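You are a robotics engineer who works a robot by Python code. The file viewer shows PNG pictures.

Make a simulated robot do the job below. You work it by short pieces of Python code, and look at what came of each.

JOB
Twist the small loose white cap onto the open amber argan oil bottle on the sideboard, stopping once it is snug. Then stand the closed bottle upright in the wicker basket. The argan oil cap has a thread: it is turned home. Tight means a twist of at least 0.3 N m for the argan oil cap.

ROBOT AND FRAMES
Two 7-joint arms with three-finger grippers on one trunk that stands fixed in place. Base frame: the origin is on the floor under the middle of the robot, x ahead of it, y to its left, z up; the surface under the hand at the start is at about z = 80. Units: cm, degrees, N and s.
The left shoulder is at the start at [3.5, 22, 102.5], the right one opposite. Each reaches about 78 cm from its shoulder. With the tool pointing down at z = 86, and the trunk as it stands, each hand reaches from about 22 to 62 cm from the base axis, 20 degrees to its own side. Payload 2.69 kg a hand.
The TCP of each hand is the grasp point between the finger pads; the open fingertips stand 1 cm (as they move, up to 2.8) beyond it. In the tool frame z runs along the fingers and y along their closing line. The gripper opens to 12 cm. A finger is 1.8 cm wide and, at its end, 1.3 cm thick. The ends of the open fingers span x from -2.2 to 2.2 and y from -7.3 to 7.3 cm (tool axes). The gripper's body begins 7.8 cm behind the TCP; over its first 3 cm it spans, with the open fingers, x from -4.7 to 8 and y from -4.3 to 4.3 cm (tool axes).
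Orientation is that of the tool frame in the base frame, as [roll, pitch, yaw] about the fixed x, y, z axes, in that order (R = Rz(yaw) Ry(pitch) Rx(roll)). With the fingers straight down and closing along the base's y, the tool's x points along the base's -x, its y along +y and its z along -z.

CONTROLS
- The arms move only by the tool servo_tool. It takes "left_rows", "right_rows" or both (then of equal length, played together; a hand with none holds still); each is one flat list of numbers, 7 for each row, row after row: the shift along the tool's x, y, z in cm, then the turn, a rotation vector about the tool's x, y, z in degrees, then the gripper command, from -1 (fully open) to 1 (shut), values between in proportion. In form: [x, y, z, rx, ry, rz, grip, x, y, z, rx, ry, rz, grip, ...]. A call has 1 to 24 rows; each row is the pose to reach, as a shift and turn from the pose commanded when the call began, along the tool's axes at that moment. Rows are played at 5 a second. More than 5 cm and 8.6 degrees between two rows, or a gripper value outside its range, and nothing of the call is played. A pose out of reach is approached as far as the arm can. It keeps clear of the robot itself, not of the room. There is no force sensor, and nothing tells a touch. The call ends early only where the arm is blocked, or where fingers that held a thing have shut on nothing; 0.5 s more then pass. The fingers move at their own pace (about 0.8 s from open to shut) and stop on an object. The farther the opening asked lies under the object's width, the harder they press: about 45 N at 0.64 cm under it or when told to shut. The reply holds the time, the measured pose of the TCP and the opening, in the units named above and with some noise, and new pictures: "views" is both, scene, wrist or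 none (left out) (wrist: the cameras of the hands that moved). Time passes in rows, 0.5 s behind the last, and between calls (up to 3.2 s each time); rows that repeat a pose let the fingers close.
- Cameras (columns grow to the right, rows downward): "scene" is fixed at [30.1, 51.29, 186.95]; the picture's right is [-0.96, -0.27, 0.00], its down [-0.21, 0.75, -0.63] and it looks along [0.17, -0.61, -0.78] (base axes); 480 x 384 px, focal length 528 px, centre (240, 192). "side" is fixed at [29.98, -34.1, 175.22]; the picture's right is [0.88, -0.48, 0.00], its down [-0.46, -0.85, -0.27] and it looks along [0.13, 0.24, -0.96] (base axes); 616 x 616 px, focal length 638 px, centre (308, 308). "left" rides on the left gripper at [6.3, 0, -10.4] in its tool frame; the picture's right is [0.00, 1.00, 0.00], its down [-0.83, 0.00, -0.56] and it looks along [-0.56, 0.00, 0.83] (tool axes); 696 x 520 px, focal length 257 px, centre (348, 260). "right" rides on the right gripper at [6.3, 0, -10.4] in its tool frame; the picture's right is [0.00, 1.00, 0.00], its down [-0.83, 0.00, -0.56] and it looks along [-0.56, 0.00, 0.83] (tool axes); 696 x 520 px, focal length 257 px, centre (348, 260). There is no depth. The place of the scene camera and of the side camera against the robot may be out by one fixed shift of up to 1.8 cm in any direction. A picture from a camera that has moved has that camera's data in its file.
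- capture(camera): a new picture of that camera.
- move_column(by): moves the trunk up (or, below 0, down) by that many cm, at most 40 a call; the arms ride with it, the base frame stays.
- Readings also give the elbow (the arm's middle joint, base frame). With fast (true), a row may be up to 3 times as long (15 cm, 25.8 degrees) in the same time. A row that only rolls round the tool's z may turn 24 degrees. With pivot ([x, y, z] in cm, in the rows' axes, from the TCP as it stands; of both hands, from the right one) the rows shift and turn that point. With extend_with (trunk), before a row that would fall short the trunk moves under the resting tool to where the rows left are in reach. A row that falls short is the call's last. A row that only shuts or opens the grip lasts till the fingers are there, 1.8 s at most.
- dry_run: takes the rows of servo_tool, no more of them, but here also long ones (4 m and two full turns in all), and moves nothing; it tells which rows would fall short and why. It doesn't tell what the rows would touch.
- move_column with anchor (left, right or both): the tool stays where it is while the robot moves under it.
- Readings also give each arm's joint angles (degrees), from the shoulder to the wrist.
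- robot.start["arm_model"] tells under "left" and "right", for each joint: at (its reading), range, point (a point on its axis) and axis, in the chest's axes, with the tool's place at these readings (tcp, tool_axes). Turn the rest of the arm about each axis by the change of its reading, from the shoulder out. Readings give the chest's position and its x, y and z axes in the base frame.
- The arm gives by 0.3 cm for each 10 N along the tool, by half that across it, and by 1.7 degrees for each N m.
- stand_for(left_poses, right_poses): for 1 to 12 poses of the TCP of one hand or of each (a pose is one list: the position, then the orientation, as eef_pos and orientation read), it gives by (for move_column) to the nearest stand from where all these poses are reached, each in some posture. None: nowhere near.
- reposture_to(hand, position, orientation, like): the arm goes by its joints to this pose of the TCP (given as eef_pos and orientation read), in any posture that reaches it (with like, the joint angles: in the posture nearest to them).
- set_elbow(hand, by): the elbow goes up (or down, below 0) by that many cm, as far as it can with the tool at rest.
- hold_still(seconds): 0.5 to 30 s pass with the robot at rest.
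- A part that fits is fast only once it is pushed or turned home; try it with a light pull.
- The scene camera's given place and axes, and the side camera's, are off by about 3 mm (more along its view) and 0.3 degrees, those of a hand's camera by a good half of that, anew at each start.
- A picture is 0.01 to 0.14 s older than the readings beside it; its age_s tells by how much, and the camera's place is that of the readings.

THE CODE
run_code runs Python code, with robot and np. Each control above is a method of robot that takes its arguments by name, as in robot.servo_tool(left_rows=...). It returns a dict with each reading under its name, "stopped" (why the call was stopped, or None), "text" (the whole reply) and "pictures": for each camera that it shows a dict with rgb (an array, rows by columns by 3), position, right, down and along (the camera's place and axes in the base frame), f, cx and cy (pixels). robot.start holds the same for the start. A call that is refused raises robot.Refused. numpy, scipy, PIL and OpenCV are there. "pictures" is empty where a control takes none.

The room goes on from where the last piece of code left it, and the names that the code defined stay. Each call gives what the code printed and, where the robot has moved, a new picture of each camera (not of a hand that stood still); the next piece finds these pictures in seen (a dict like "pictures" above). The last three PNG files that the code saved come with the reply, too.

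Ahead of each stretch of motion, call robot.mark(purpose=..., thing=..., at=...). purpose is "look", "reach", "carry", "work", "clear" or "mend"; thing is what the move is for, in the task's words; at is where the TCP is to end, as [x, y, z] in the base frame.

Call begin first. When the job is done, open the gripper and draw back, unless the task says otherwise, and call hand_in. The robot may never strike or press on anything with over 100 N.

Request:
begin()

```text
The code runs in /workdir/runs/start0.
time: 0.0
left_eef_pos: [33.63, 7.0, 112.88]
left_orientation: [180.0, -0.1, -179.9]
left_finger_gap: 12.01
left_joint angles: [169.6, 17.1, 69.5, 79.5, -34.6, -102.4, 57.9]
left_elbow: [18.32, 28.1, 127.12]
right_eef_pos: [32.47, -24.58, 112.66]
right_orientation: [-180.0, 0.0, 180.0]
right_finger_gap: 12.0
right_joint angles: [169.6, 45.5, 72.2, 91.3, -46.9, -115.1, 49.0]
right_elbow: [15.23, -40.94, 121.59]
trunk travel left (down, up): [-39.1, 4.7]
chest position: [1.71, 0.01, 103.28]
chest axes: [[0.9438, -0.0004, -0.3306], [0.0004, 1.0, 0.0], [0.3306, -0.0001, 0.9438]]
at 0 s; pictures: scene, right, left, side
```

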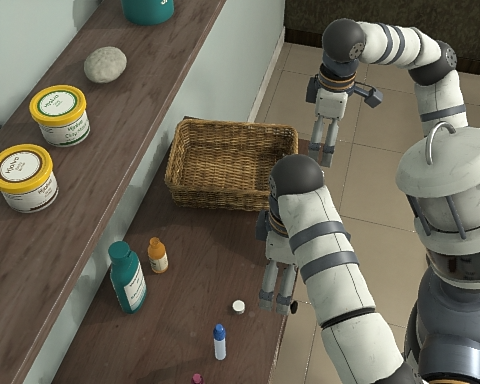

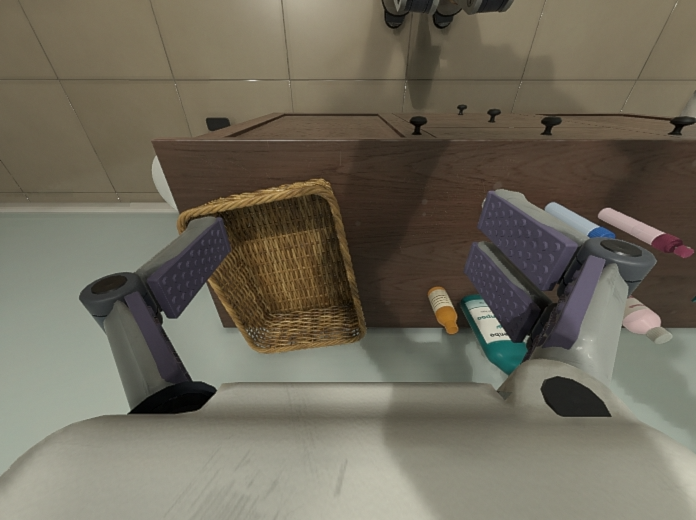

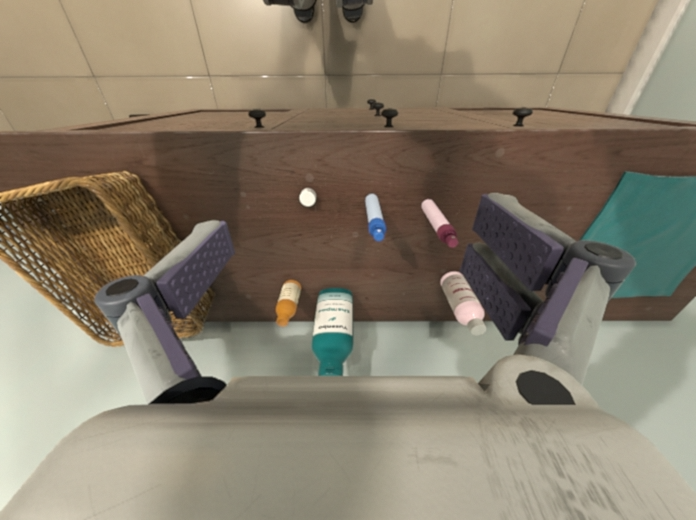

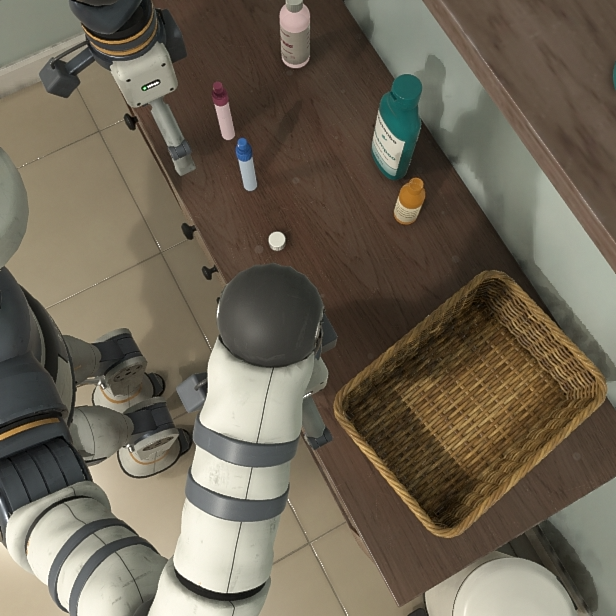

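```python
from PIL import Image
import json
S=robot.start
print(S.keys())
for k,v in S['pictures'].items():
    print(k,{a:(b if a!='rgb' else b.shape) for a,b in v.items()})
print(S['arm_model'])
def crop(p,box,s,name):
    im=Image.fromarray(np.asarray(p['rgb']).astype(np.uint8)).crop(box)
    im=im.resize((im.width*s,im.height*s),Image.BICUBIC); im.save(name)
P=S['pictures']
crop(P['side'],(340,130,460,250),8,'a.png')
crop(P['scene'],(100,220,260,340),6,'b.png')
crop(P['left'],(250,170,410,350),6,'c.png')
```

```text
dict_keys(['stopped', 'text', 'time', 'left_eef_pos', 'left_orientation', 'left_finger_gap', 'left_joint angles', 'left_elbow', 'right_eef_pos', 'right_orientation', 'right_finger_gap', 'right_joint angles', 'right_elbow', 'trunk travel left (down, up)', 'chest position', 'chest axes', 'pictures', 'arm_model'])
scene {'position': array([ 30.1 ,  51.29, 186.95]), 'right': array([-0.9628, -0.2704,  0.    ]), 'down': array([-0.2103,  0.7487, -0.6287]), 'along': array([ 0.17  , -0.6053, -0.7776]), 'f': 527.5, 'cx': 240.0, 'cy': 192.0, 'age_s': 0.067, 'rgb': (384, 480, 3)}
right {'position': array([ 26.  , -24.63, 123.02]), 'right': array([-0.0045,  1.    , -0.    ]), 'down': array([0.8312, 0.0037, 0.556 ]), 'along': array([ 0.556 ,  0.0025, -0.8312]), 'f': 257.0, 'cx': 348.0, 'cy': 260.0, 'age_s': 0.097, 'rgb': (520, 696, 3)}
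left {'position': array([ 27.18,   7.1 , 123.35]), 'right': array([ 0.0058,  1.    , -0.0014]), 'down': array([ 0.8304, -0.004 ,  0.5571]), 'along': array([ 0.5571, -0.0044, -0.8304]), 'f': 257.0, 'cx': 348.0, 'cy': 260.0, 'age_s': 0.072, 'rgb': (520, 696, 3)}
side {'position': array([ 29.98, -34.1 , 175.22]), 'right': array([ 0.8795, -0.4758,  0.    ]), 'down': array([-0.4579, -0.8464, -0.2718]), 'along': array([ 0.1293,  0.2391, -0.9623]), 'f': 637.8, 'cx': 308.0, 'cy': 308.0, 'age_s': 0.085, 'rgb': (616, 616, 3)}
{'left': {'at': [169.6, 17.1, 69.54, 79.5, -34.56, -102.44, 57.9], 'range': [[-66.0, 170.0], [-23.0, 147.0], [-147.0, 147.0], [2.0, 144.0], [-164.0, 164.0], [-115.0, 115.0], [-172.0, 172.0]], 'point': [[2.0, 15.42, 0.0], [2.0, 22.02, 0.0], [3.51, 24.59, 8.21], [8.14, 28.05, 27.96], [12.02, 22.22, 33.7], [19.67, 7.1, 40.57], [21.49, 7.1, 35.38]], 'axis': [[0.0, -1.0, 0.0], [-0.9836, 0.0, 0.1806], [-0.1726, -0.2941, -0.9401], [0.9029, 0.3341, -0.2703], [-0.4185, 0.8269, -0.3757], [-0.7992, -0.5318, -0.2802], [-0.3312, 0.0006, 0.9436]], 'slides': [False, False, False, False, False, False, False], 'tcp': [26.97, 7.09, 19.78], 'tool_axes': [[-0.9436, -0.0005, -0.3312], [-0.0003, 1.0, -0.0007], [0.3312, -0.0006, -0.9436]]}, 'right': {'at': [169.6, 45.55, 72.16, 91.33, -46.95, -115.1, 48.98], 'range': [[-66.0, 170.0], [-23.0, 147.0], [-147.0, 147.0], [2.0, 144.0], [-164.0, 164.0], [-115.0, 115.0], [-172.0, 172.0]], 'point': [[2.0, -15.42, 0.0], [2.0, -22.02, 0.0], [3.11, -28.26, 6.02], [6.88, -40.92, 21.79], [10.89, -37.02, 28.92], [18.58, -24.54, 39.83], [20.4, -24.54, 34.64]], 'axis': [[0.0, -1.0, 0.0], [0.9836, 0.0, -0.1806], [0.1265, -0.7138, 0.6888], [-0.8968, 0.2145, 0.387], [0.4209, 0.683, 0.5969], [0.7118, -0.6566, 0.2494], [0.3307, -0.0001, -0.9437]], 'slides':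 [False, False, False, False, False, False, False], 'tcp': [25.87, -24.54, 19.03], 'tool_axes': [[-0.9437, 0.0004, -0.3307], [0.0004, 1.0, 0.0001], [0.3307, -0.0001, -0.9437]]}}
at 0 s; pictures: a.png, b.png, c.png
```

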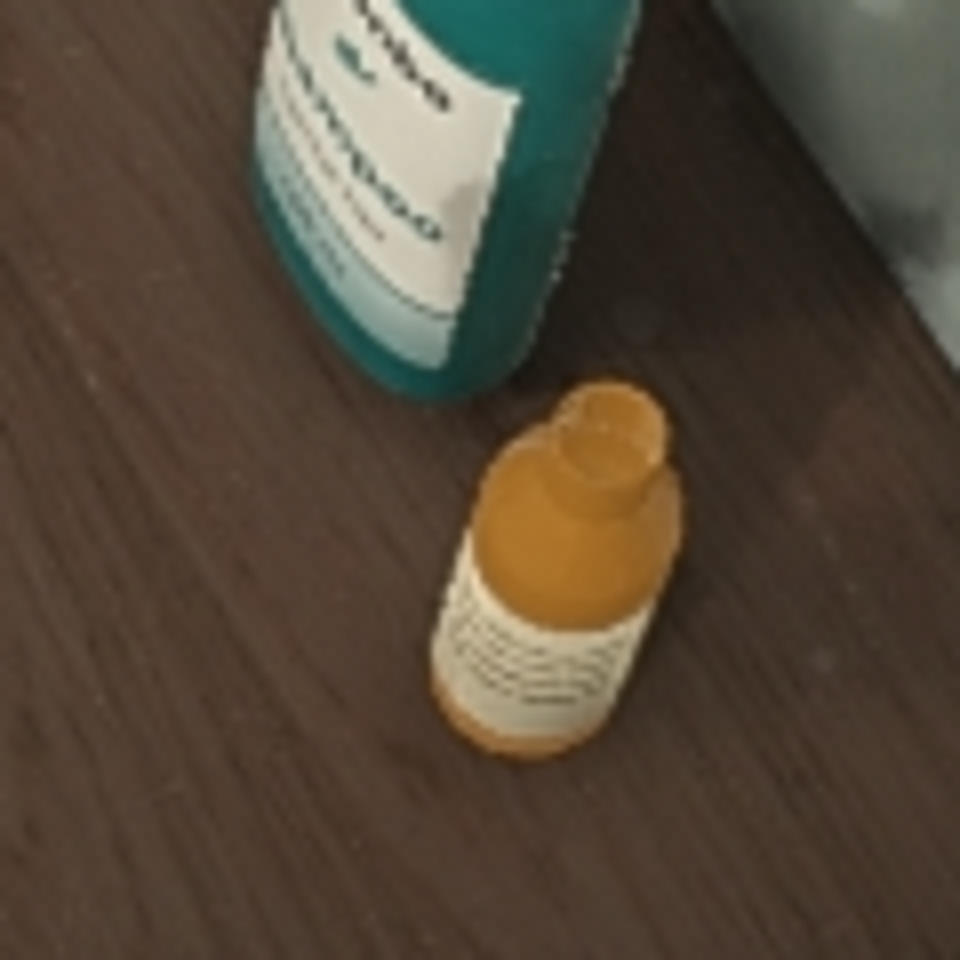

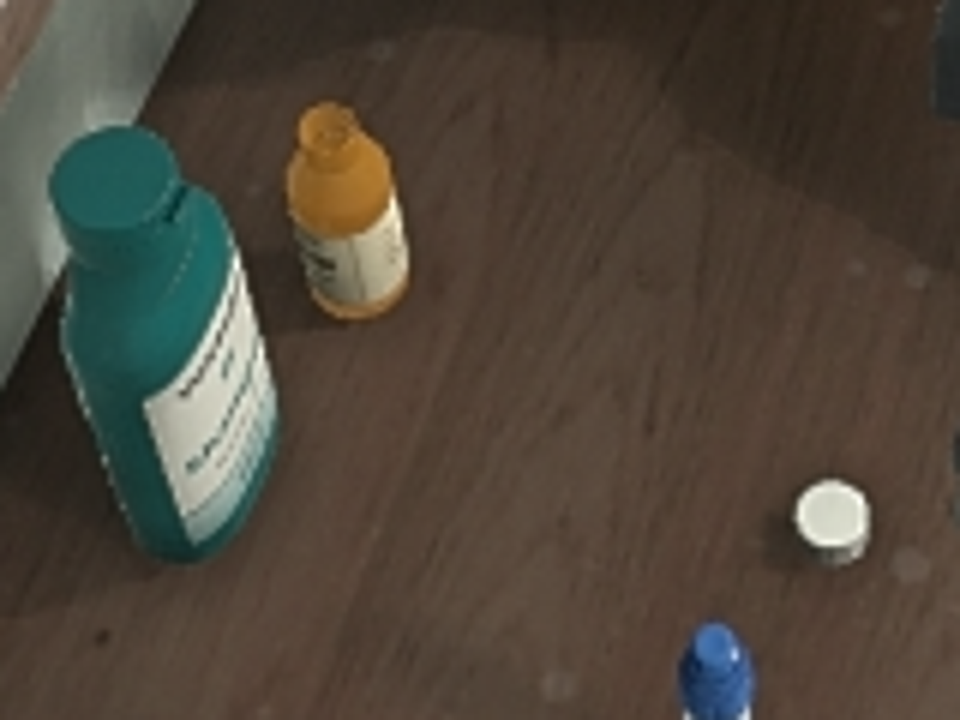

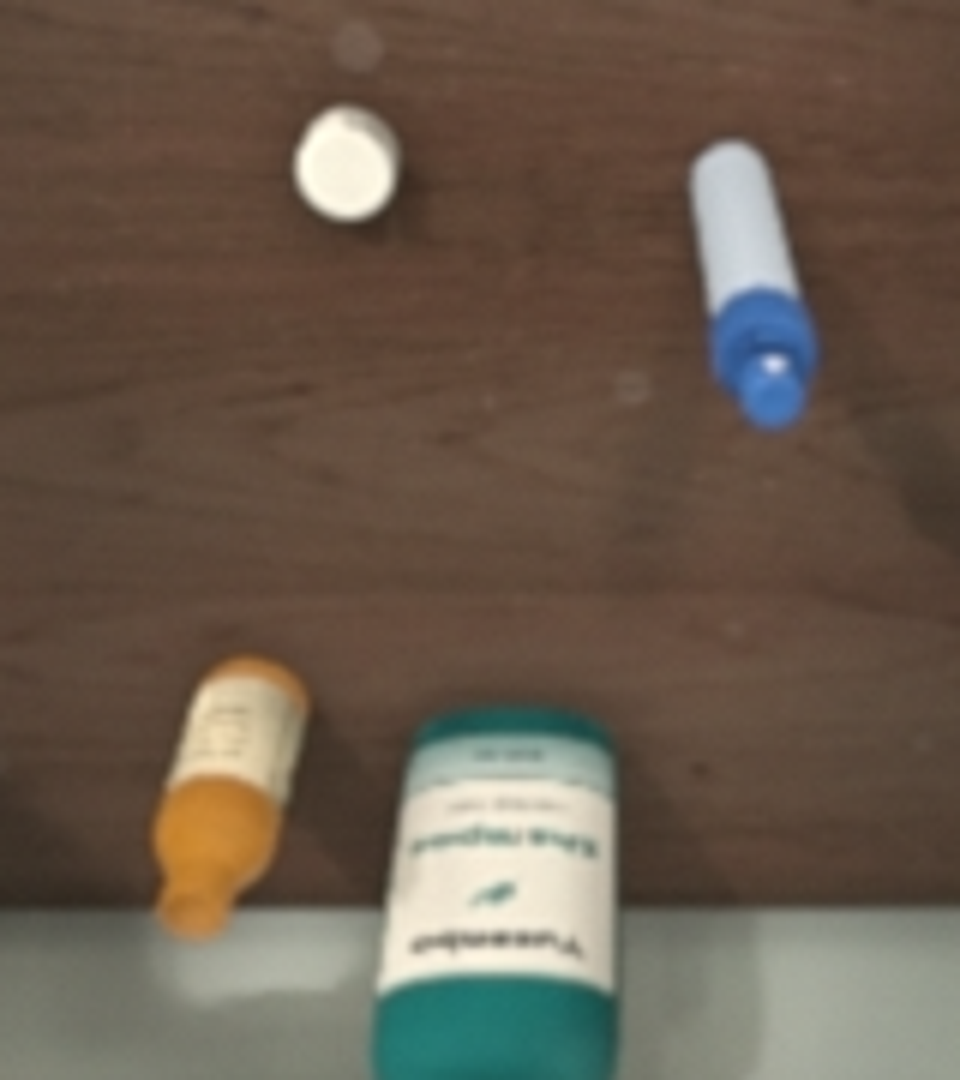

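```python
crop(P['right'],(410,270,530,390),8,'a.png')
crop(P['side'],(220,120,340,270),7,'b.png')
crop(P['scene'],(0,0,480,384),2,'c.png')
```

```text
at 0 s; pictures: a.png, b.png, c.png
```

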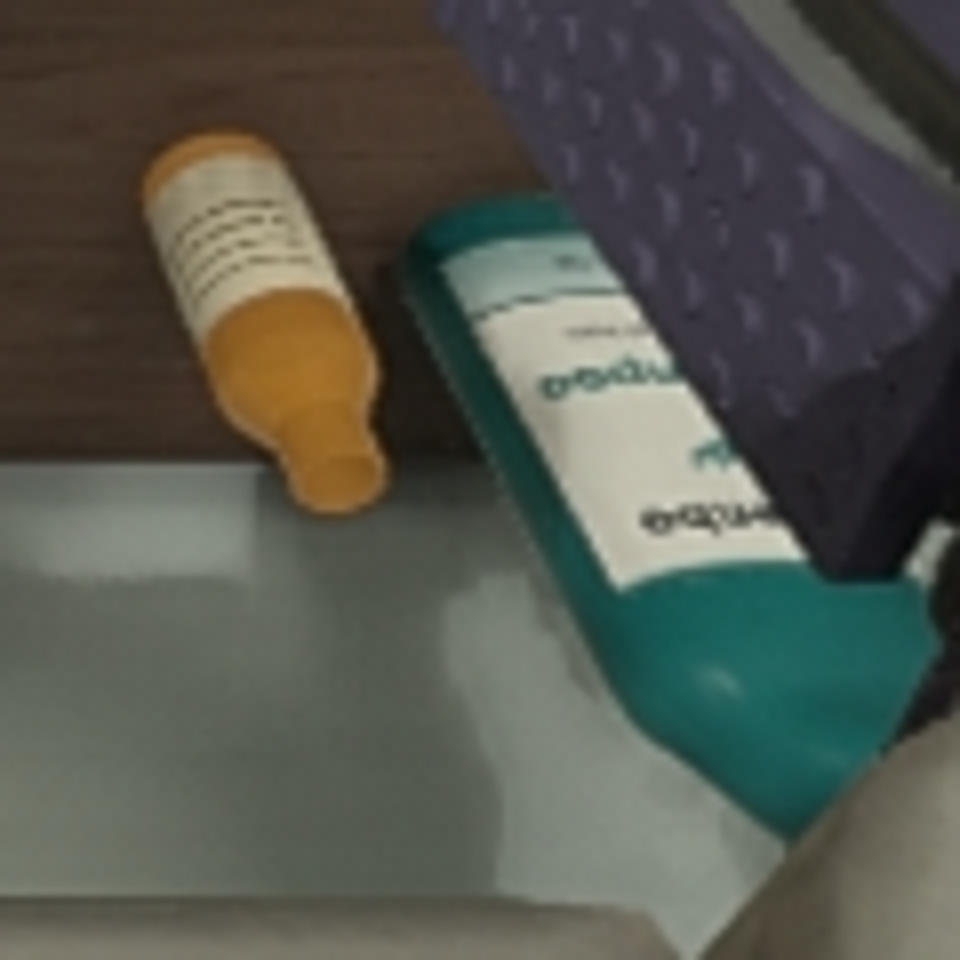

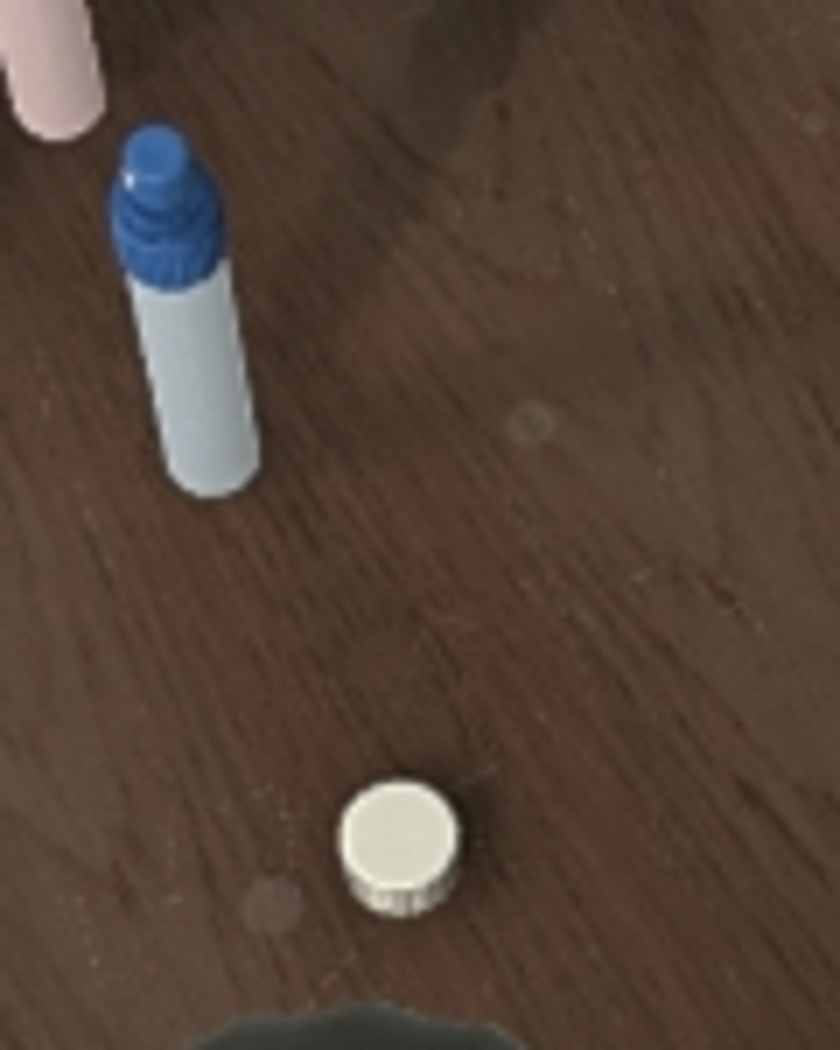

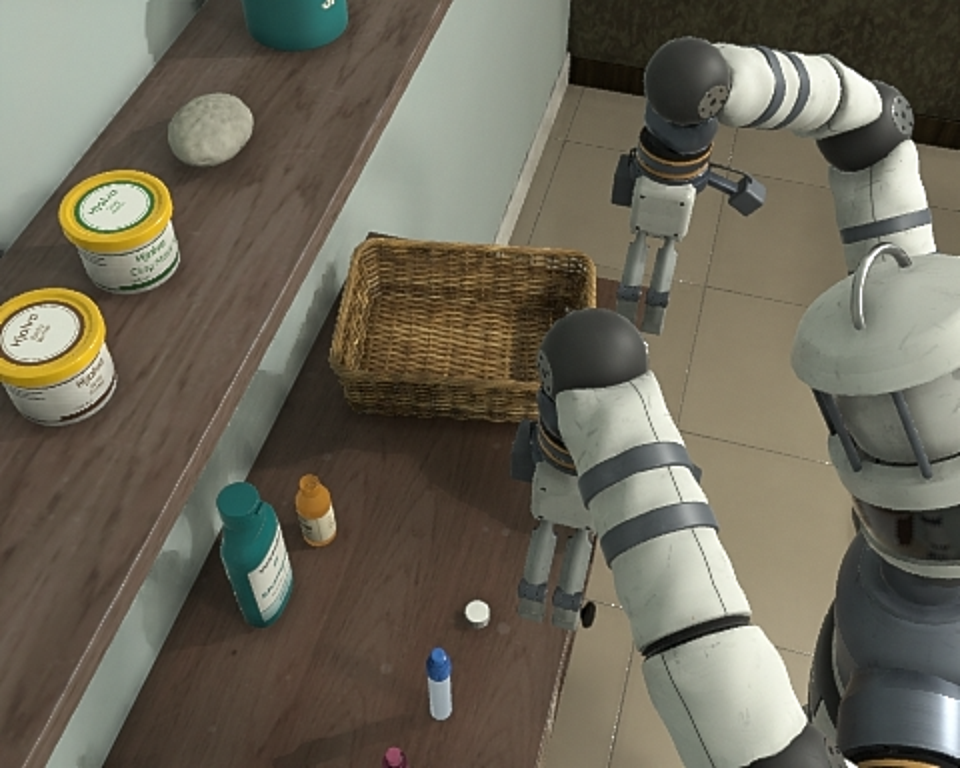

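```python
from scipy.spatial.transform import Rotation as Rot
from scipy.optimize import least_squares
np.set_printoptions(precision=2,suppress=True,linewidth=160)
def ray(p,uv):
    d=p['along']+p['right']*(uv[0]-p['cx'])/p['f']+p['down']*(uv[1]-p['cy'])/p['f']
    return np.array(p['position'],float),d/np.linalg.norm(d)
def proj(p,X):
    d=np.asarray(X,float)-p['position']
    z=d@p['along']
    return np.stack([p['cx']+p['f']*(d@p['right'])/z,p['cy']+p['f']*(d@p['down'])/z],-1)
def tri(obs):
    A=np.zeros((3,3));b=np.zeros(3)
    for p,uv in obs:
        o,d=ray(p,uv);M=np.eye(3)-np.outer(d,d);A+=M;b+=M@o
    X=np.linalg.solve(A,b)
    return X,[np.round(proj(p,X)-uv,1) for p,uv in obs]
def onz(p,uv,z):
    o,d=ray(p,uv);return o+d*(z-o[2])/d[2]
pts={
'mouth':{'side':(340+610/8,130+432/8),'scene':(100+328/6,220+127/6),'left':(250+193/6,170+915/6),'right':(410+338/8,270+484/8)},
'cap':{'side':(220+399/7,120+835/7),'scene':(100+832/6,220+514/6),'left':(250+345/6,170+171/6)},
'blue':{'side':(220+156/7,120+152/7),'scene':(100+714/6,220+641/6),'left':(250+773/6,170+402/6)},
'spot1':{'side':(220+272/7,120+905/7),'scene':(100+910/6,220+565/6),'left':(250+357/6,170+46/6)},
'spot2':{'side':(220+532/7,120+423/7),'scene':(100+558/6,220+686/6),'left':(250+632/6,170+386/6)},
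}
for k,v in pts.items():
    print(k,tri([(P[c],uv) for c,uv in v.items()]))
    print('   fixed',tri([(P[c],v[c]) for c in('side','scene')]))
print(tri([(P[c],pts['mouth'][c]) for c in('left','right')]))
for k in('spot1','spot2'):
    for c,uv in pts[k].items(): print(k,c,onz(P[c],uv,80))
```

```text
mouth (array([64.22, -4.88, 90.45]), [array([2.9, 4.9]), array([4.2, 3.4]), array([3.1, 4.3]), array([-0.2,  2.4])])
   fixed (array([64.28, -4.46, 91.9 ]), [array([ 3.5, -2.2]), array([2.4, 1.2])])
cap (array([43.55,  0.6 , 82.33]), [array([1.6, 2.4]), array([4.8, 1.7]), array([2.7, 6.6])])
   fixed (array([43.99,  0.86, 82.99]), [array([ 3.2, -1.8]), array([2.5, 0.8])])
blue (array([44.45, 11.52, 93.94]), [array([2.8, 4.1]), array([4.7, 2.3]), array([3.6, 7.4])])
   fixed (array([44.74, 11.78, 94.9 ]), [array([ 3.1, -1.8]), array([2.6, 0.9])])
spot1 (array([40.47,  1.04, 80.98]), [array([1.5, 2. ]), array([4.9, 1.3]), array([2.8, 6.7])])
   fixed (array([40.94,  1.3 , 81.48]), [array([ 3.2, -1.8]), array([2.6, 0.8])])
spot2 (array([51.41,  8.81, 80.32]), [array([2.4, 3.3]), array([4.6, 2.2]), array([2.6, 5.5])])
   fixed (array([51.69,  9.09, 81.37]), [array([ 3.1, -1.8]), array([2.6, 1. ])])
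(array([62.98, -5.23, 90.74]), [array([-0.1,  0.9]), array([-0.1, -0.9])])
spot1 side [40.51  1.83 80.  ]
spot1 scene [41.68  0.56 80.  ]
spot1 left [39.65  0.53 80.  ]
spot2 side [51.41  9.67 80.  ]
spot2 scene [52.57  8.48 80.  ]
spot2 left [50.39  8.3  80.  ]
at 0 s; pictures: none, as the robot has not moved
```

```python
keys=list(pts)
def shifted(p,s,r=np.zeros(3)):
    q=dict(p);q['position']=np.array(p['position'])+s
    R=Rot.from_rotvec(np.radians(r)).as_matrix()
    for k in('right','down','along'):q[k]=R@p[k]
    return q
def res(x):
    C={'side':shifted(P['side'],x[0:3]),'scene':shifted(P['scene'],x[3:6]),'left':P['left'],'right':P['right']}
    r=[]
    for i,k in enumerate(keys):
        X=x[6+3*i:9+3*i]
        for c,uv in pts[k].items(): r+=list(proj(C[c],X)-uv)
    r+=list(x[:6]*0.7)
    r.append((x[6+3*3+2]-x[6+3*4+2])*20)
    return r
x0=np.r_[np.zeros(6),np.concatenate([tri([(P[c],uv) for c,uv in pts[k].items()])[0] for k in keys])]
s=least_squares(res,x0);print(s.x[:6],s.x[6:].reshape(-1,3),np.array(s.fun))
SH={'side':s.x[:3],'scene':s.x[3:6]}
C0={'side':shifted(P['side'],SH['side']),'scene':shifted(P['scene'],SH['scene']),'left':P['left'],'right':P['right']}
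crop(P['side'],(316,250,616,550),3,'a.png')
crop(P['right'],(150,130,400,380),4,'b.png')
crop(P['left'],(0,130,250,380),4,'c.png')
```

```text
[-0.83 -0.89 -0.81 -1.95 -0.52 -0.87] [[63.   -5.25 90.73]
 [42.66  0.12 81.69]
 [43.44 11.04 93.72]
 [39.6   0.56 80.14]
 [50.37  8.33 80.14]] [-0.03 -0.23  0.16  0.26 -0.17  0.89 -0.21 -0.82 -0.02  0.01  0.08  0.14 -0.08  0.13 -0.09  0.21 -0.29 -0.35  0.27 -0.09  0.16  0.06  0.06  0.15  0.03 -0.05
 -0.02  0.05  0.24 -0.09  0.18  0.26 -0.58 -0.62 -0.56 -1.36 -0.36 -0.61  0.03]
at 0 s; pictures: a.png, b.png, c.png
```

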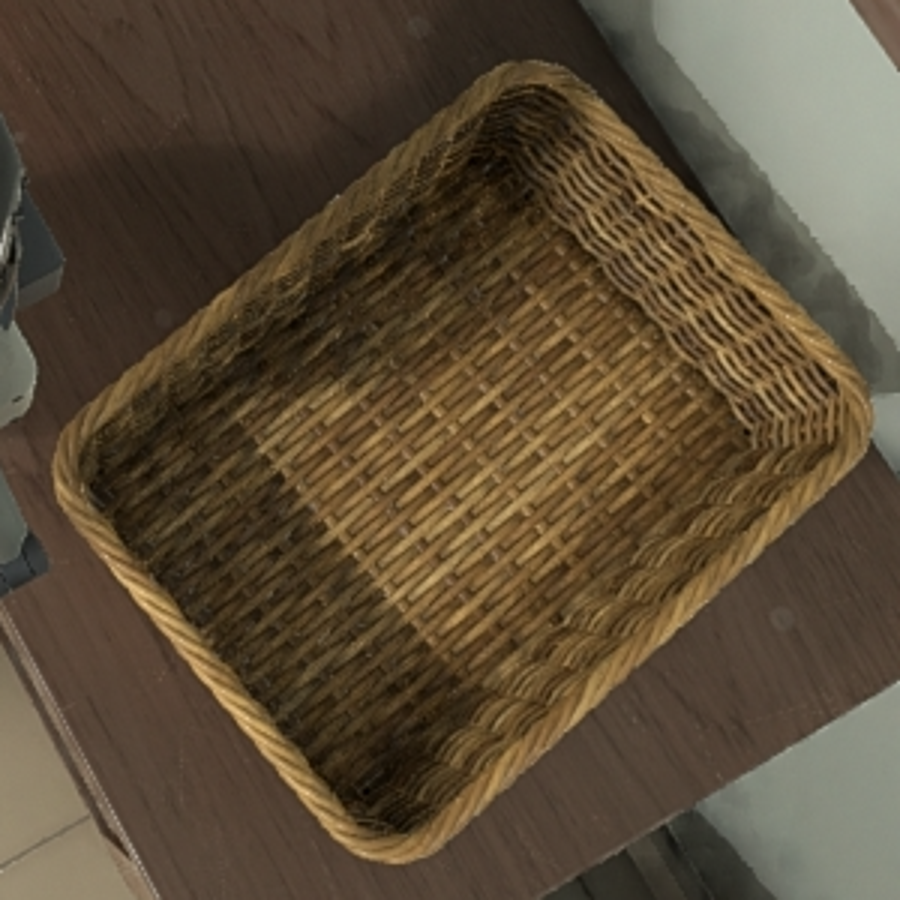

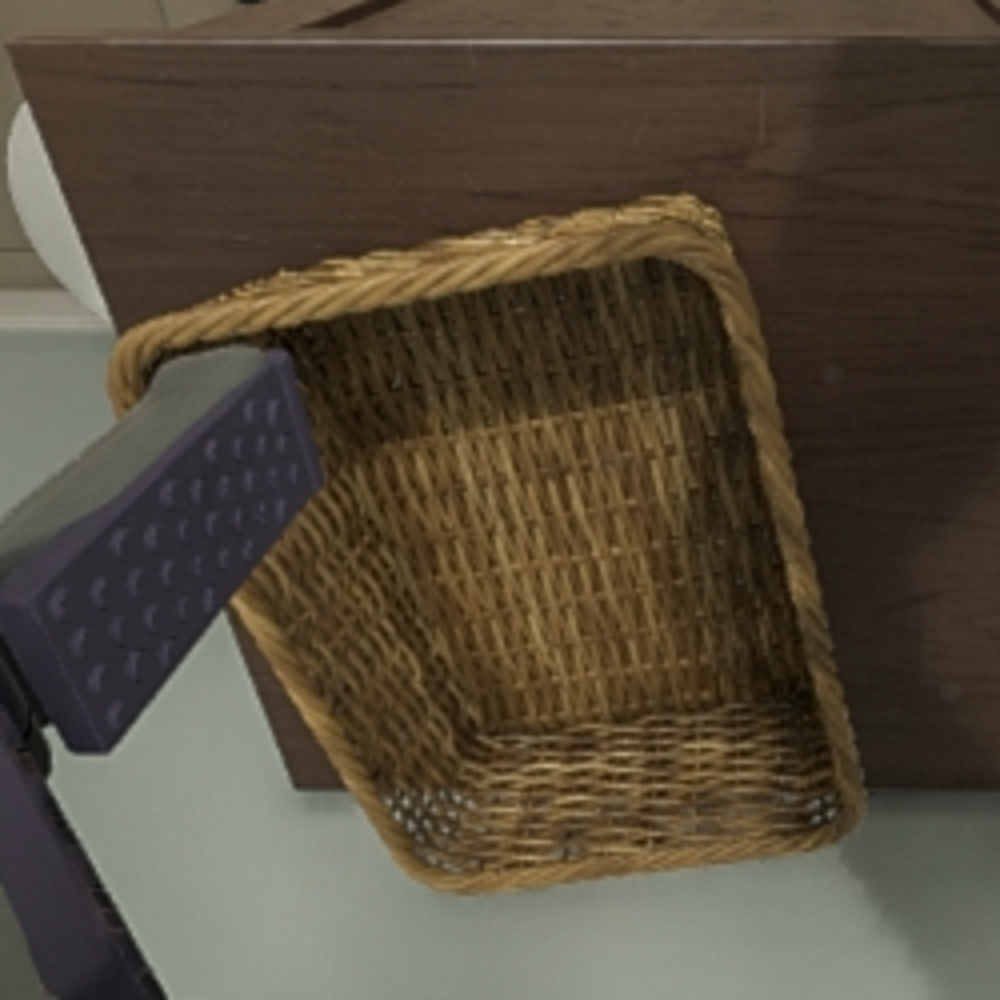

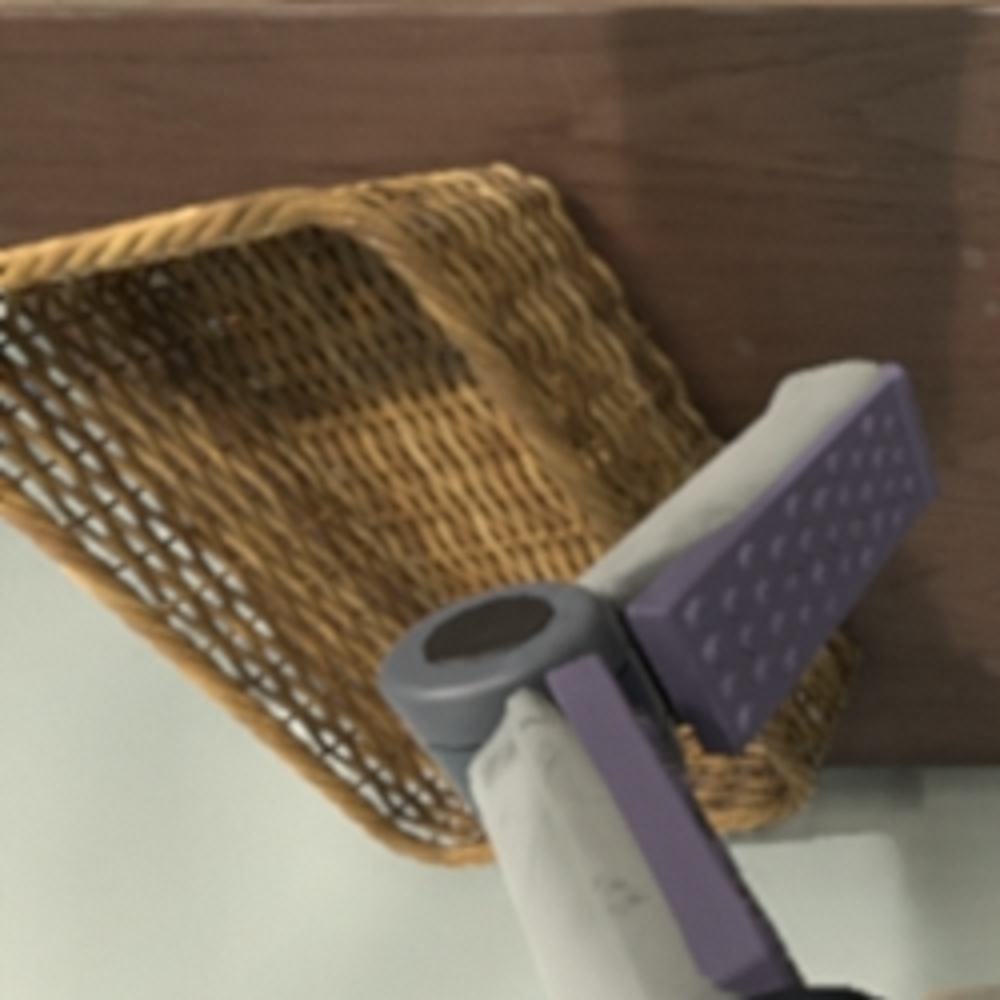

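```python
sd=lambda u,v:(316+u/3,250+v/3); rt=lambda u,v:(150+u/4,130+v/4); lf=lambda u,v:(u/4,130+v/4); sc=lambda u,v:(u/2,v/2)
print('far-left rim',tri([(C0['side'],sd(530,72)),(C0['right'],rt(845,835)),(C0['scene'],sc(337,365))]))
print('far-right rim',tri([(C0['side'],sd(860,425)),(C0['right'],rt(435,878)),(C0['scene'],sc(367,243)),(C0['left'],lf(425,850))]))
print('near-right rim',tri([(C0['side'],sd(392,850)),(C0['right'],rt(125,355)),(C0['scene'],sc(588,257))]))
print('near-left rim',tri([(C0['side'],sd(66,465)),(C0['right'],rt(700,245)),(C0['left'],lf(340,210))]))
print('shampoo top',tri([(C0['side'],(406,86)),(C0['scene'],(100+114/6,220+178/6))]))
print('shampoo base',onz(C0['left'],(250+420/6,170+725/6),80),onz(C0['left'],(250+615/6,170+725/6),80),onz(C0['side'],(340+470/8,130+390/8),80))
print('pink tube top',tri([(C0['side'],(218,86)),(C0['left'],(453,244))]))
print('table front',onz(C0['left'],(348,131),80),onz(C0['right'],(348,140),80),'back',onz(C0['left'],(400,321),80),onz(C0['right'],(400,327),80))
# shelf front edge: line along y; intersect planes
for z in (105,110,115,120,125,130):
    print(z,onz(C0['scene'],sc(440,5),z),onz(C0['scene'],sc(30,760),z),onz(C0['side'],(440,5),z),onz(C0['side'],(612,230),z))
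crop(P['side'],(380,0,616,290),4,'a.png')
crop(P['side'],(20,0,240,200),4,'b.png')
crop(P['scene'],(290,10,400,180),6,'c.png')
# widths
for nm,c,X,wpx in(('body','side',[63,-5.25,87],210/8),('neck','side',[63,-5.25,90.7],114/8),('cap','side',[42.66,.12,81.7],120/7),('cap','left',[42.66,.12,81.7],100/6),('neck','right',[63,-5.25,90.7],96/8)):
    p=C0[c];print(nm,wpx*((np.array(X)-p['position'])@p['along'])/p['f'])
```

```text
far-left rim (array([ 65.81, -21.92,  90.4 ]), [array([ 2.4, -2. ]), array([-0. , -0.7]), array([1.3, 0.3])])
far-right rim (array([ 69.86, -42.64,  89.71]), [array([ 1.4, -2.2]), array([-0.7, -1.2]), array([-0.2,  1.5]), array([-3. ,  1.1])])
near-right rim (array([ 41.52, -48.05,  89.95]), [array([-2. ,  1.4]), array([-0.7,  1.5]), array([-0.6,  0.4])])
near-left rim (array([ 37.48, -27.61,  89.6 ]), [array([-1.2,  1.1]), array([0.2, 0.7]), array([0.8, 0.9])])
shampoo top (array([ 65.25,   4.19, 100.62]), [array([ 0.3, -0.2]), array([0.2, 0.1])])
shampoo base [64.44  0.64 80.  ] [64.47  7.82 80.  ] [65.29  0.7  80.  ]
pink tube top (array([44.46, 20.84, 93.84]), [array([-0. , -0.3]), array([-0.2, -0.2])])
table front [32.66  7.01 80.  ] [ 32.62 -24.6   80.  ] back [74.06 19.33 80.  ] [ 74.38 -11.73  80.  ]
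105 [ 69.6 -76.2 105. ] [ 69.09  32.71 105.  ] [ 73.22  10.22 105.  ] [ 74.32 -26.34 105.  ]
110 [ 67.04 -68.37 110.  ] [ 66.56  33.82 110.  ] [ 70.04   6.97 110.  ] [ 71.07 -26.96 110.  ]
115 [ 64.49 -60.54 115.  ] [ 64.04  34.94 115.  ] [ 66.87   3.71 115.  ] [ 67.81 -27.59 115.  ]
120 [ 61.93 -52.71 120.  ] [ 61.51  36.05 120.  ] [ 63.69   0.45 120.  ] [ 64.56 -28.21 120.  ]
125 [ 59.38 -44.88 125.  ] [ 58.99  37.16 125.  ] [ 60.52  -2.8  125.  ] [ 61.31 -28.83 125.  ]
130 [ 56.82 -37.05 130.  ] [ 56.46  38.28 130.  ] [ 57.35  -6.06 130.  ] [ 58.05 -29.46 130.  ]
body 3.934905023668369
neck 2.056540863473459
cap 2.670639550849602
cap 2.804201037613489
neck 2.2171906926070037
at 0 s; pictures: a.png, b.png, c.png
```

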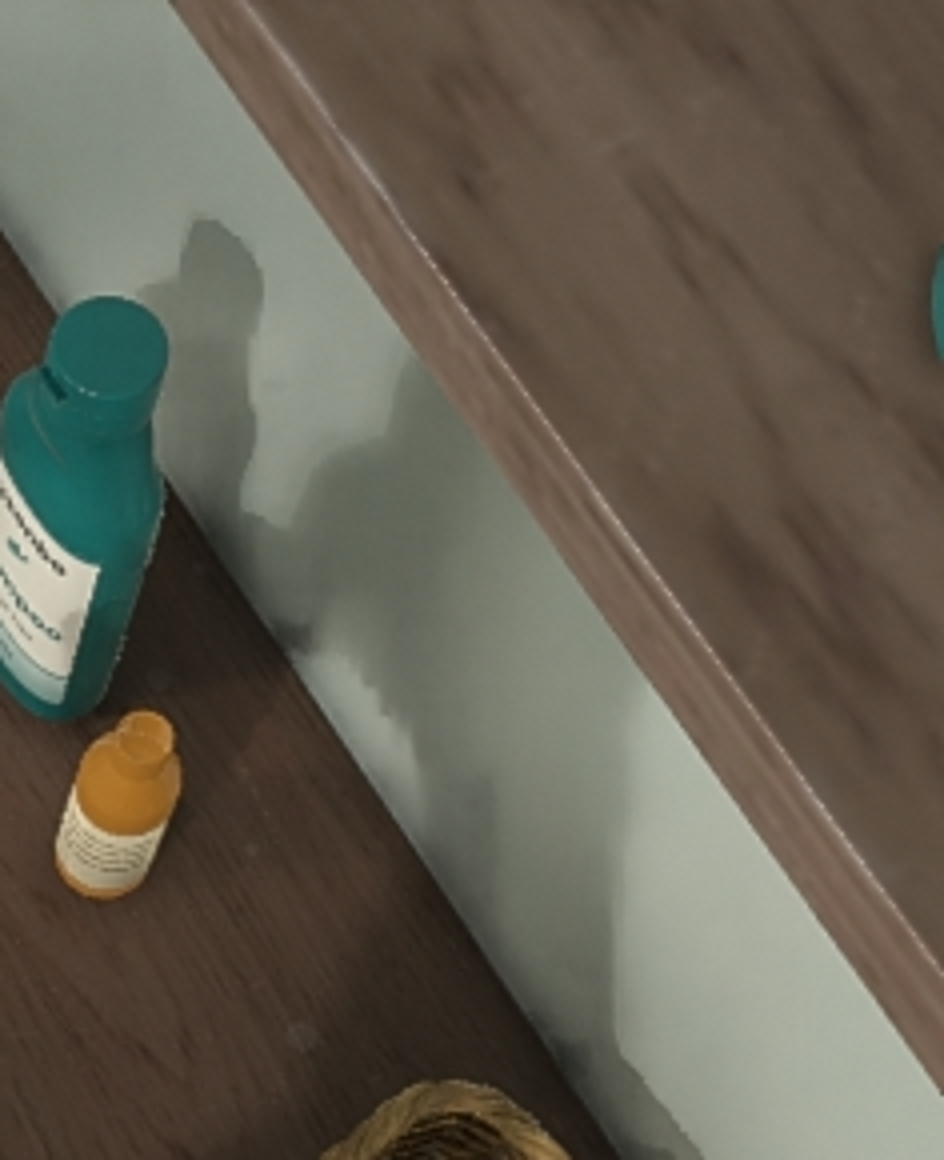

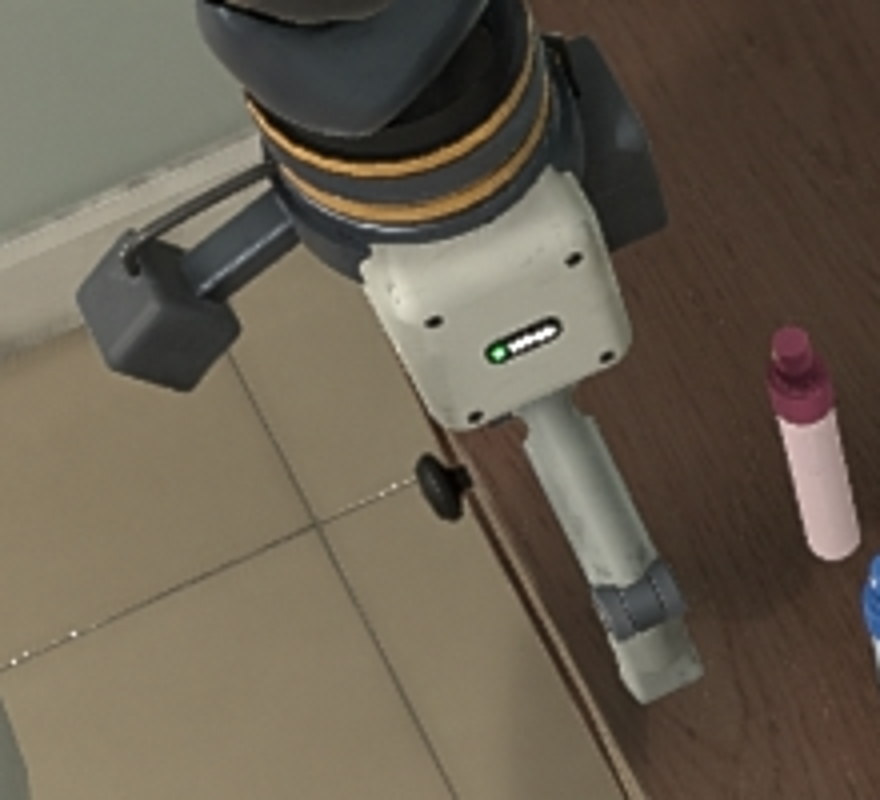

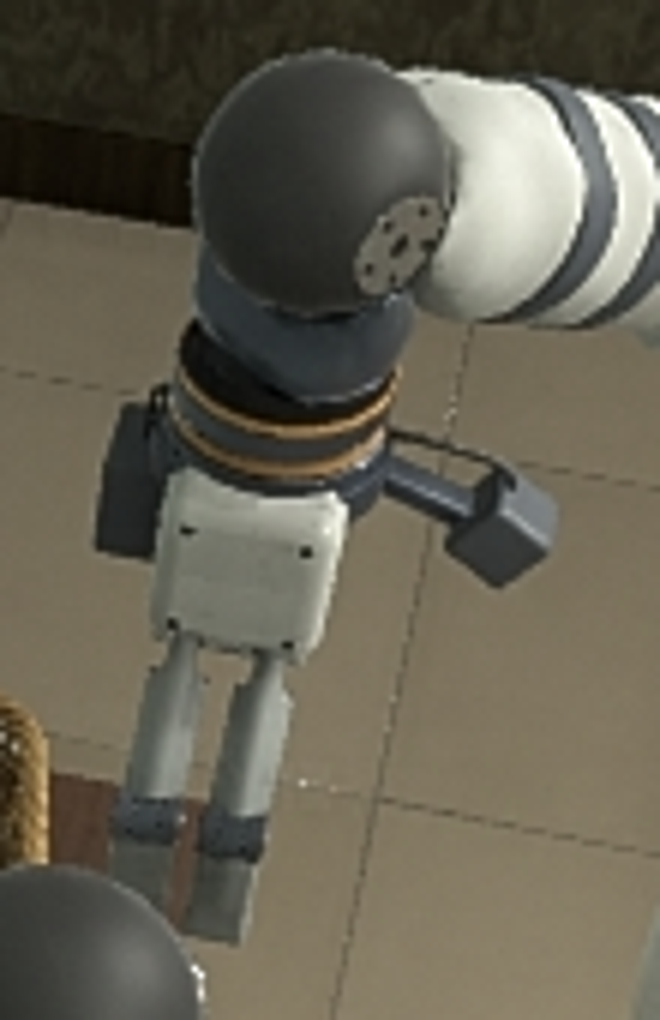

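```python
def ony(p,uv,y):
    o,d=ray(p,uv);return o+d*(y-o[1])/d[1]
def Rof(o): return Rot.from_euler('xyz',o,degrees=True).as_matrix()
tr=np.array(S['right_eef_pos']);Rr=Rof(S['right_orientation']);tl=np.array(S['left_eef_pos']);Rl=Rof(S['left_orientation'])
for nm,(u,v) in dict(camc=(502,527),camout=(558,520),camlow=(500,588),camin=(446,545),boxlow=(97,548),boxup=(122,405),ballc=(325,182),balll=(195,182),flangeL=(168,400),flangeR=(395,410)).items():
    print('R',nm,Rr.T@(ony(C0['scene'],(290+u/6,10+v/6),tr[1])-tr))
for nm,(u,v) in dict(camc=(158,315),camout=(78,300),camlow=(188,390),camin=(240,325),boxlow=(665,225),boxup=(592,38),flangeL=(258,130),flangeR=(548,70)).items():
    print('L',nm,Rl.T@(ony(C0['side'],(20+u/4,v/4),tl[1])-tl))
print((proj(C0['side'],P['left']['position'])-[20,0])*4,(proj(C0['scene'],P['right']['position'])-[290,10])*6)
print((proj(C0['side'],tl+Rl@[0,-6.6,1])-[20,0])*4,(proj(C0['scene'],tr+Rr@[0,6.6,1])-[290,10])*6)
AM=S['arm_model']
def chest(st): return np.array(st['chest position']),np.array(st['chest axes']).T
def fk(h,q,ch):
    m=AM[h];R=np.eye(3);t=np.zeros(3);ps=[]
    for i in range(7):
        a=np.array(m['axis'][i]);a/=np.linalg.norm(a);p=np.array(m['point'][i])
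        ps.append(R@p+t)
        Ri=Rot.from_rotvec(a*np.radians(q[i]-m['at'][i])).as_matrix()
        t=R@(p-Ri@p)+t;R=R@Ri
    c,Rc=ch
    return c+Rc@(R@np.array(m['tcp'])+t),Rc@R@np.array(m['tool_axes']).T,np.array([c+Rc@p for p in ps])
ch0=chest(S)
print(fk('left',S['left_joint angles'],ch0))
def ik(h,pos,R,q0,ch,w=0.002):
    lo,hi=np.array(AM[h]['range']).T
    q0=np.clip(q0,lo+.01,hi-.01)
    def f(q):
        t,Q,_=fk(h,q,ch)
        return np.r_[t-pos,np.degrees(Rot.from_matrix(Q@R.T).as_rotvec())*0.4,w*(q-q0)]
    s=least_squares(f,q0,bounds=(lo,hi))
    return s.x,np.linalg.norm(s.fun[:6])
def side_R(az,tilt):
    a,t=np.radians([az,tilt])
    z=np.array([np.cos(a)*np.cos(t),np.sin(a)*np.cos(t),-np.sin(t)])
    x=np.array([np.cos(a)*np.sin(t),np.sin(a)*np.sin(t),np.cos(t)])
    return np.c_[x,np.cross(z,x),z]
def down_R(yaw): return Rof([180,0,yaw])
def eul(R): return Rot.from_matrix(R).as_euler('xyz',degrees=True)
rng=np.random.default_rng(0)
def sols(h,pos,R,ch,n=14):
    lo,hi=np.array(AM[h]['range']).T;out=[]
    for i in range(n):
        q,e=ik(h,np.array(pos,float),R,rng.uniform(lo,hi),ch,w=0.0005)
        if e<0.1: out.append((q,fk(h,q,ch)[2][3]))
    return out
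for pos,az,t in(([63,-5.25,85],-25,18),([50,-9,85],-35,18)):
    print(pos,az,t)
    for q,e in sols('left',pos,side_R(az,t),ch0):print(q.round(),e)
```

```text
R camc [  7.72  -0.   -11.33]
R camout [  9.23  -0.   -11.95]
R camlow [ 8.11 -0.   -9.04]
R camin [  6.26  -0.   -10.29]
R boxlow [-4.06 -0.   -7.72]
R boxup [ -3.86  -0.   -13.32]
R ballc [  0.84  -0.   -21.96]
R balll [ -2.66  -0.   -21.3 ]
R flangeL [ -2.54  -0.   -13.8 ]
R flangeR [  3.96  -0.   -14.84]
L camc [  7.31   0.01 -11.7 ]
L camout [  8.63   0.02 -13.11]
L camlow [ 7.61  0.01 -9.04]
L camin [  5.81   0.01 -10.33]
L boxlow [-4.5  -0.01 -7.47]
L boxup [ -4.05  -0.01 -14.13]
L flangeL [  3.47   0.01 -15.54]
L flangeR [ -2.88  -0.01 -13.78]
[210.07 329.92] [453.73 543.17]
[676.72 678.67] [155.78 915.35]
(array([ 33.74,   7.1 , 113.02]), array([[-1., -0.,  0.],
       [-0.,  1., -0.],
       [-0., -0., -1.]]), array([[  3.6 ,  15.43, 102.62],
       [  3.61,  22.03, 102.62],
       [  7.75,  24.6 , 109.87],
       [ 18.65,  28.05, 126.98],
       [ 24.21,  22.22, 131.11],
       [ 33.71,   7.1 , 135.06],
       [ 33.71,   7.11, 129.56]]))
[63, -5.25, 85] -25 18
[ 59.  -4. 147.  83.   2.  47.  16.] [23.74 18.37 81.71]
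[106.  14.  73.  83.   6.  42.  97.] [ 32.41  26.54 100.21]
[50, -9, 85] -35 18
[ 38.  -9. 147. 111.   2.  59.   1.] [14.91 16.04 76.31]
[ 91.  21.  88. 111.   1.  57.  80.] [30.28 29.88 93.53]
[135.  -2.  39. 111.  -1.  57. 144.] [ 30.74  19.38 113.24]
[ 44.  -1. 140. 111.   2.  59.  14.] [17.58 19.74 77.02]
[ 92.  21.  87. 111.   1.  57.  82.] [30.5  29.85 94.17]
at 0 s; pictures: none, as the robot has not moved
```

```python
def show(h,pos,R,n=12):
    print(h,pos,eul(R))
    L=sorted(sols(h,pos,R,ch0,n),key=lambda a:a[1][2])
    for q,e in L:print('  ',q.round(),e)
show('left',[62,-5.25,85],side_R(0,15))
show('left',[49,-9,85],side_R(-15,15))
show('left',[48,15,107],side_R(-5,20))
show('right',[42.66,.12,83.1],down_R(0))
show('right',[50,-9,92.3],down_R(0))
show('right',[50,-35,93],down_R(90))
```

```text
left [62, -5.25, 85] [180. -75.   0.]
   [ 65.  -8. 128.  76. -31.  66.  60.] [25.14 15.76 83.84]
   [ 70.  -5. 121.  76. -25.  69.  66.] [26.76 17.28 85.37]
   [90.  1. 92. 76. -4. 75. 90.] [31.24 19.95 93.23]
   [91.  1. 90. 76. -3. 75. 90.] [31.36 19.95 93.59]
   [ 110.   -3.   64.   76. -164.  -72.  -68.] [ 32.58  18.07 101.7 ]
   [126. -15.  39.  76.  35.  63. 133.] [ 30.67  12.56 108.4 ]
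left [49, -9, 85] [180. -75. -15.]
   [  61.    4.  111.  108.  157.  -78. -120.] [23.75 21.45 81.41]
   [  73.    8.  100.  108.  164.  -82. -107.] [27.5  23.07 85.77]
   [103.   5.  72. 108.   2.  86. 105.] [32.55 22.1  98.39]
   [127.  -8.  50. 108.  19.  81. 134.] [ 31.37  15.81 109.42]
   [ 141.  -23.   37.  108. -152.  -72.  -25.] [ 26.94   9.07 114.6 ]
   [ 141.  -23.   37.  108. -152.  -72.  -25.] [ 26.94   9.07 114.6 ]
   [ 141.  -23.   37.  108. -152.  -72.  -25.] [ 26.94   9.07 114.6 ]
left [48, 15, 107] [180. -70.  -5.]
   [ 97.  40. 134. 134.  37. 101.  60.] [27.   39.33 99.59]
   [111.  48. 117. 134.  42.  93.  70.] [ 25.01  41.87 104.68]
   [115.  49. 113. 134.  43.  90.  73.] [ 24.48  42.26 105.91]
   [135.  52.  91. 134.  47.  81.  82.] [ 21.87  43.1  111.48]
   [150.  50.  74. 134.  49.  73.  89.] [ 19.74  42.72 115.55]
   [166.  46.  56. 134.  50.  64.  98.] [ 17.06  41.14 120.21]
   [170.  43.  52. 134.  50.  61. 101.] [ 16.24  40.43 121.53]
   [  -7.  138. -131.  134.   50.   59.  103.] [ 15.64  39.84 122.47]
right [42.66, 0.12, 83.1] [180.   0.   0.]
   [ 91.   5. 120.  86.  67. 115.  70.] [ 31.77 -22.34  94.77]
   [  98.    9.  110.   86. -103. -107. -107.] [ 32.39 -23.77  97.78]
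   [116.  11.  86.  86.  97.  88.  74.] [ 32.52 -24.93 105.81]
   [121.  11.  80.  86. 102.  83.  73.] [ 32.25 -24.68 107.84]
   [127.   9.  72.  86. 109.  77.  71.] [ 31.69 -23.99 110.5 ]
   [133.   6.  63.  86. 117.  70.  68.] [ 30.83 -22.79 113.25]
   [142.   1.  50.  86. 132.  60.  61.] [ 29.12 -20.17 116.78]
   [154. -14.  30.  86. 164.  50.  41.] [ 25.28 -13.81 120.45]
right [50, -9, 92.3] [180.   0.   0.]
   [108.  14. 118.  68.  78. 115.  51.] [ 32.48 -26.5  103.51]
   [114.  16. 106.  68.  88. 108.  52.] [ 32.13 -27.48 106.  ]
   [121.  17.  95.  68.  97. 102.  52.] [ 31.61 -27.95 108.55]
   [ 135.   15.   69.   68.  -62.  -88. -133.] [ 29.97 -27.15 114.18]
   [149.   6.  40.  68. 145.  74.  36.] [ 27.5  -23.08 119.44]
   [ 157.  -23.   -8.   68. -156.   71.    2.] [ 23.8  -10.99 120.67]
   [ 157.  -17.    1.   68.   13.  -69. -172.] [ 24.25 -13.26 121.39]
right [50, -35, 93] [180.   0.  90.]
   [ 110.  -14. -117.   67.  -79.  115. -141.] [ 32.46 -17.55 104.16]
   [110.  45. 117.  67.  79. 115. -70.] [ 25.95 -40.81 104.16]
   [110.  45. 117.  67.  79. 115. -70.] [ 25.95 -40.81 104.16]
   [ 115.   46.  106.   67.  -94. -111.  111.] [ 25.41 -41.25 105.71]
   [127. -17. -85.  67.  74. -96.  40.] [ 30.94 -16.21 111.22]
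   [128. -17. -82.  67.  72. -95.  40.] [ 30.81 -16.26 111.67]
   [143.  43.  55.  67. 116.  90. -73.] [ 23.52 -40.28 113.8 ]
   [146.  41.  48.  67. -60. -87. 105.] [ 23.38 -39.7  114.92]
   [137. -15. -67.  67.  60. -87.  44.] [ 29.67 -17.18 114.96]
at 0 s; pictures: none, as the robot has not moved
```

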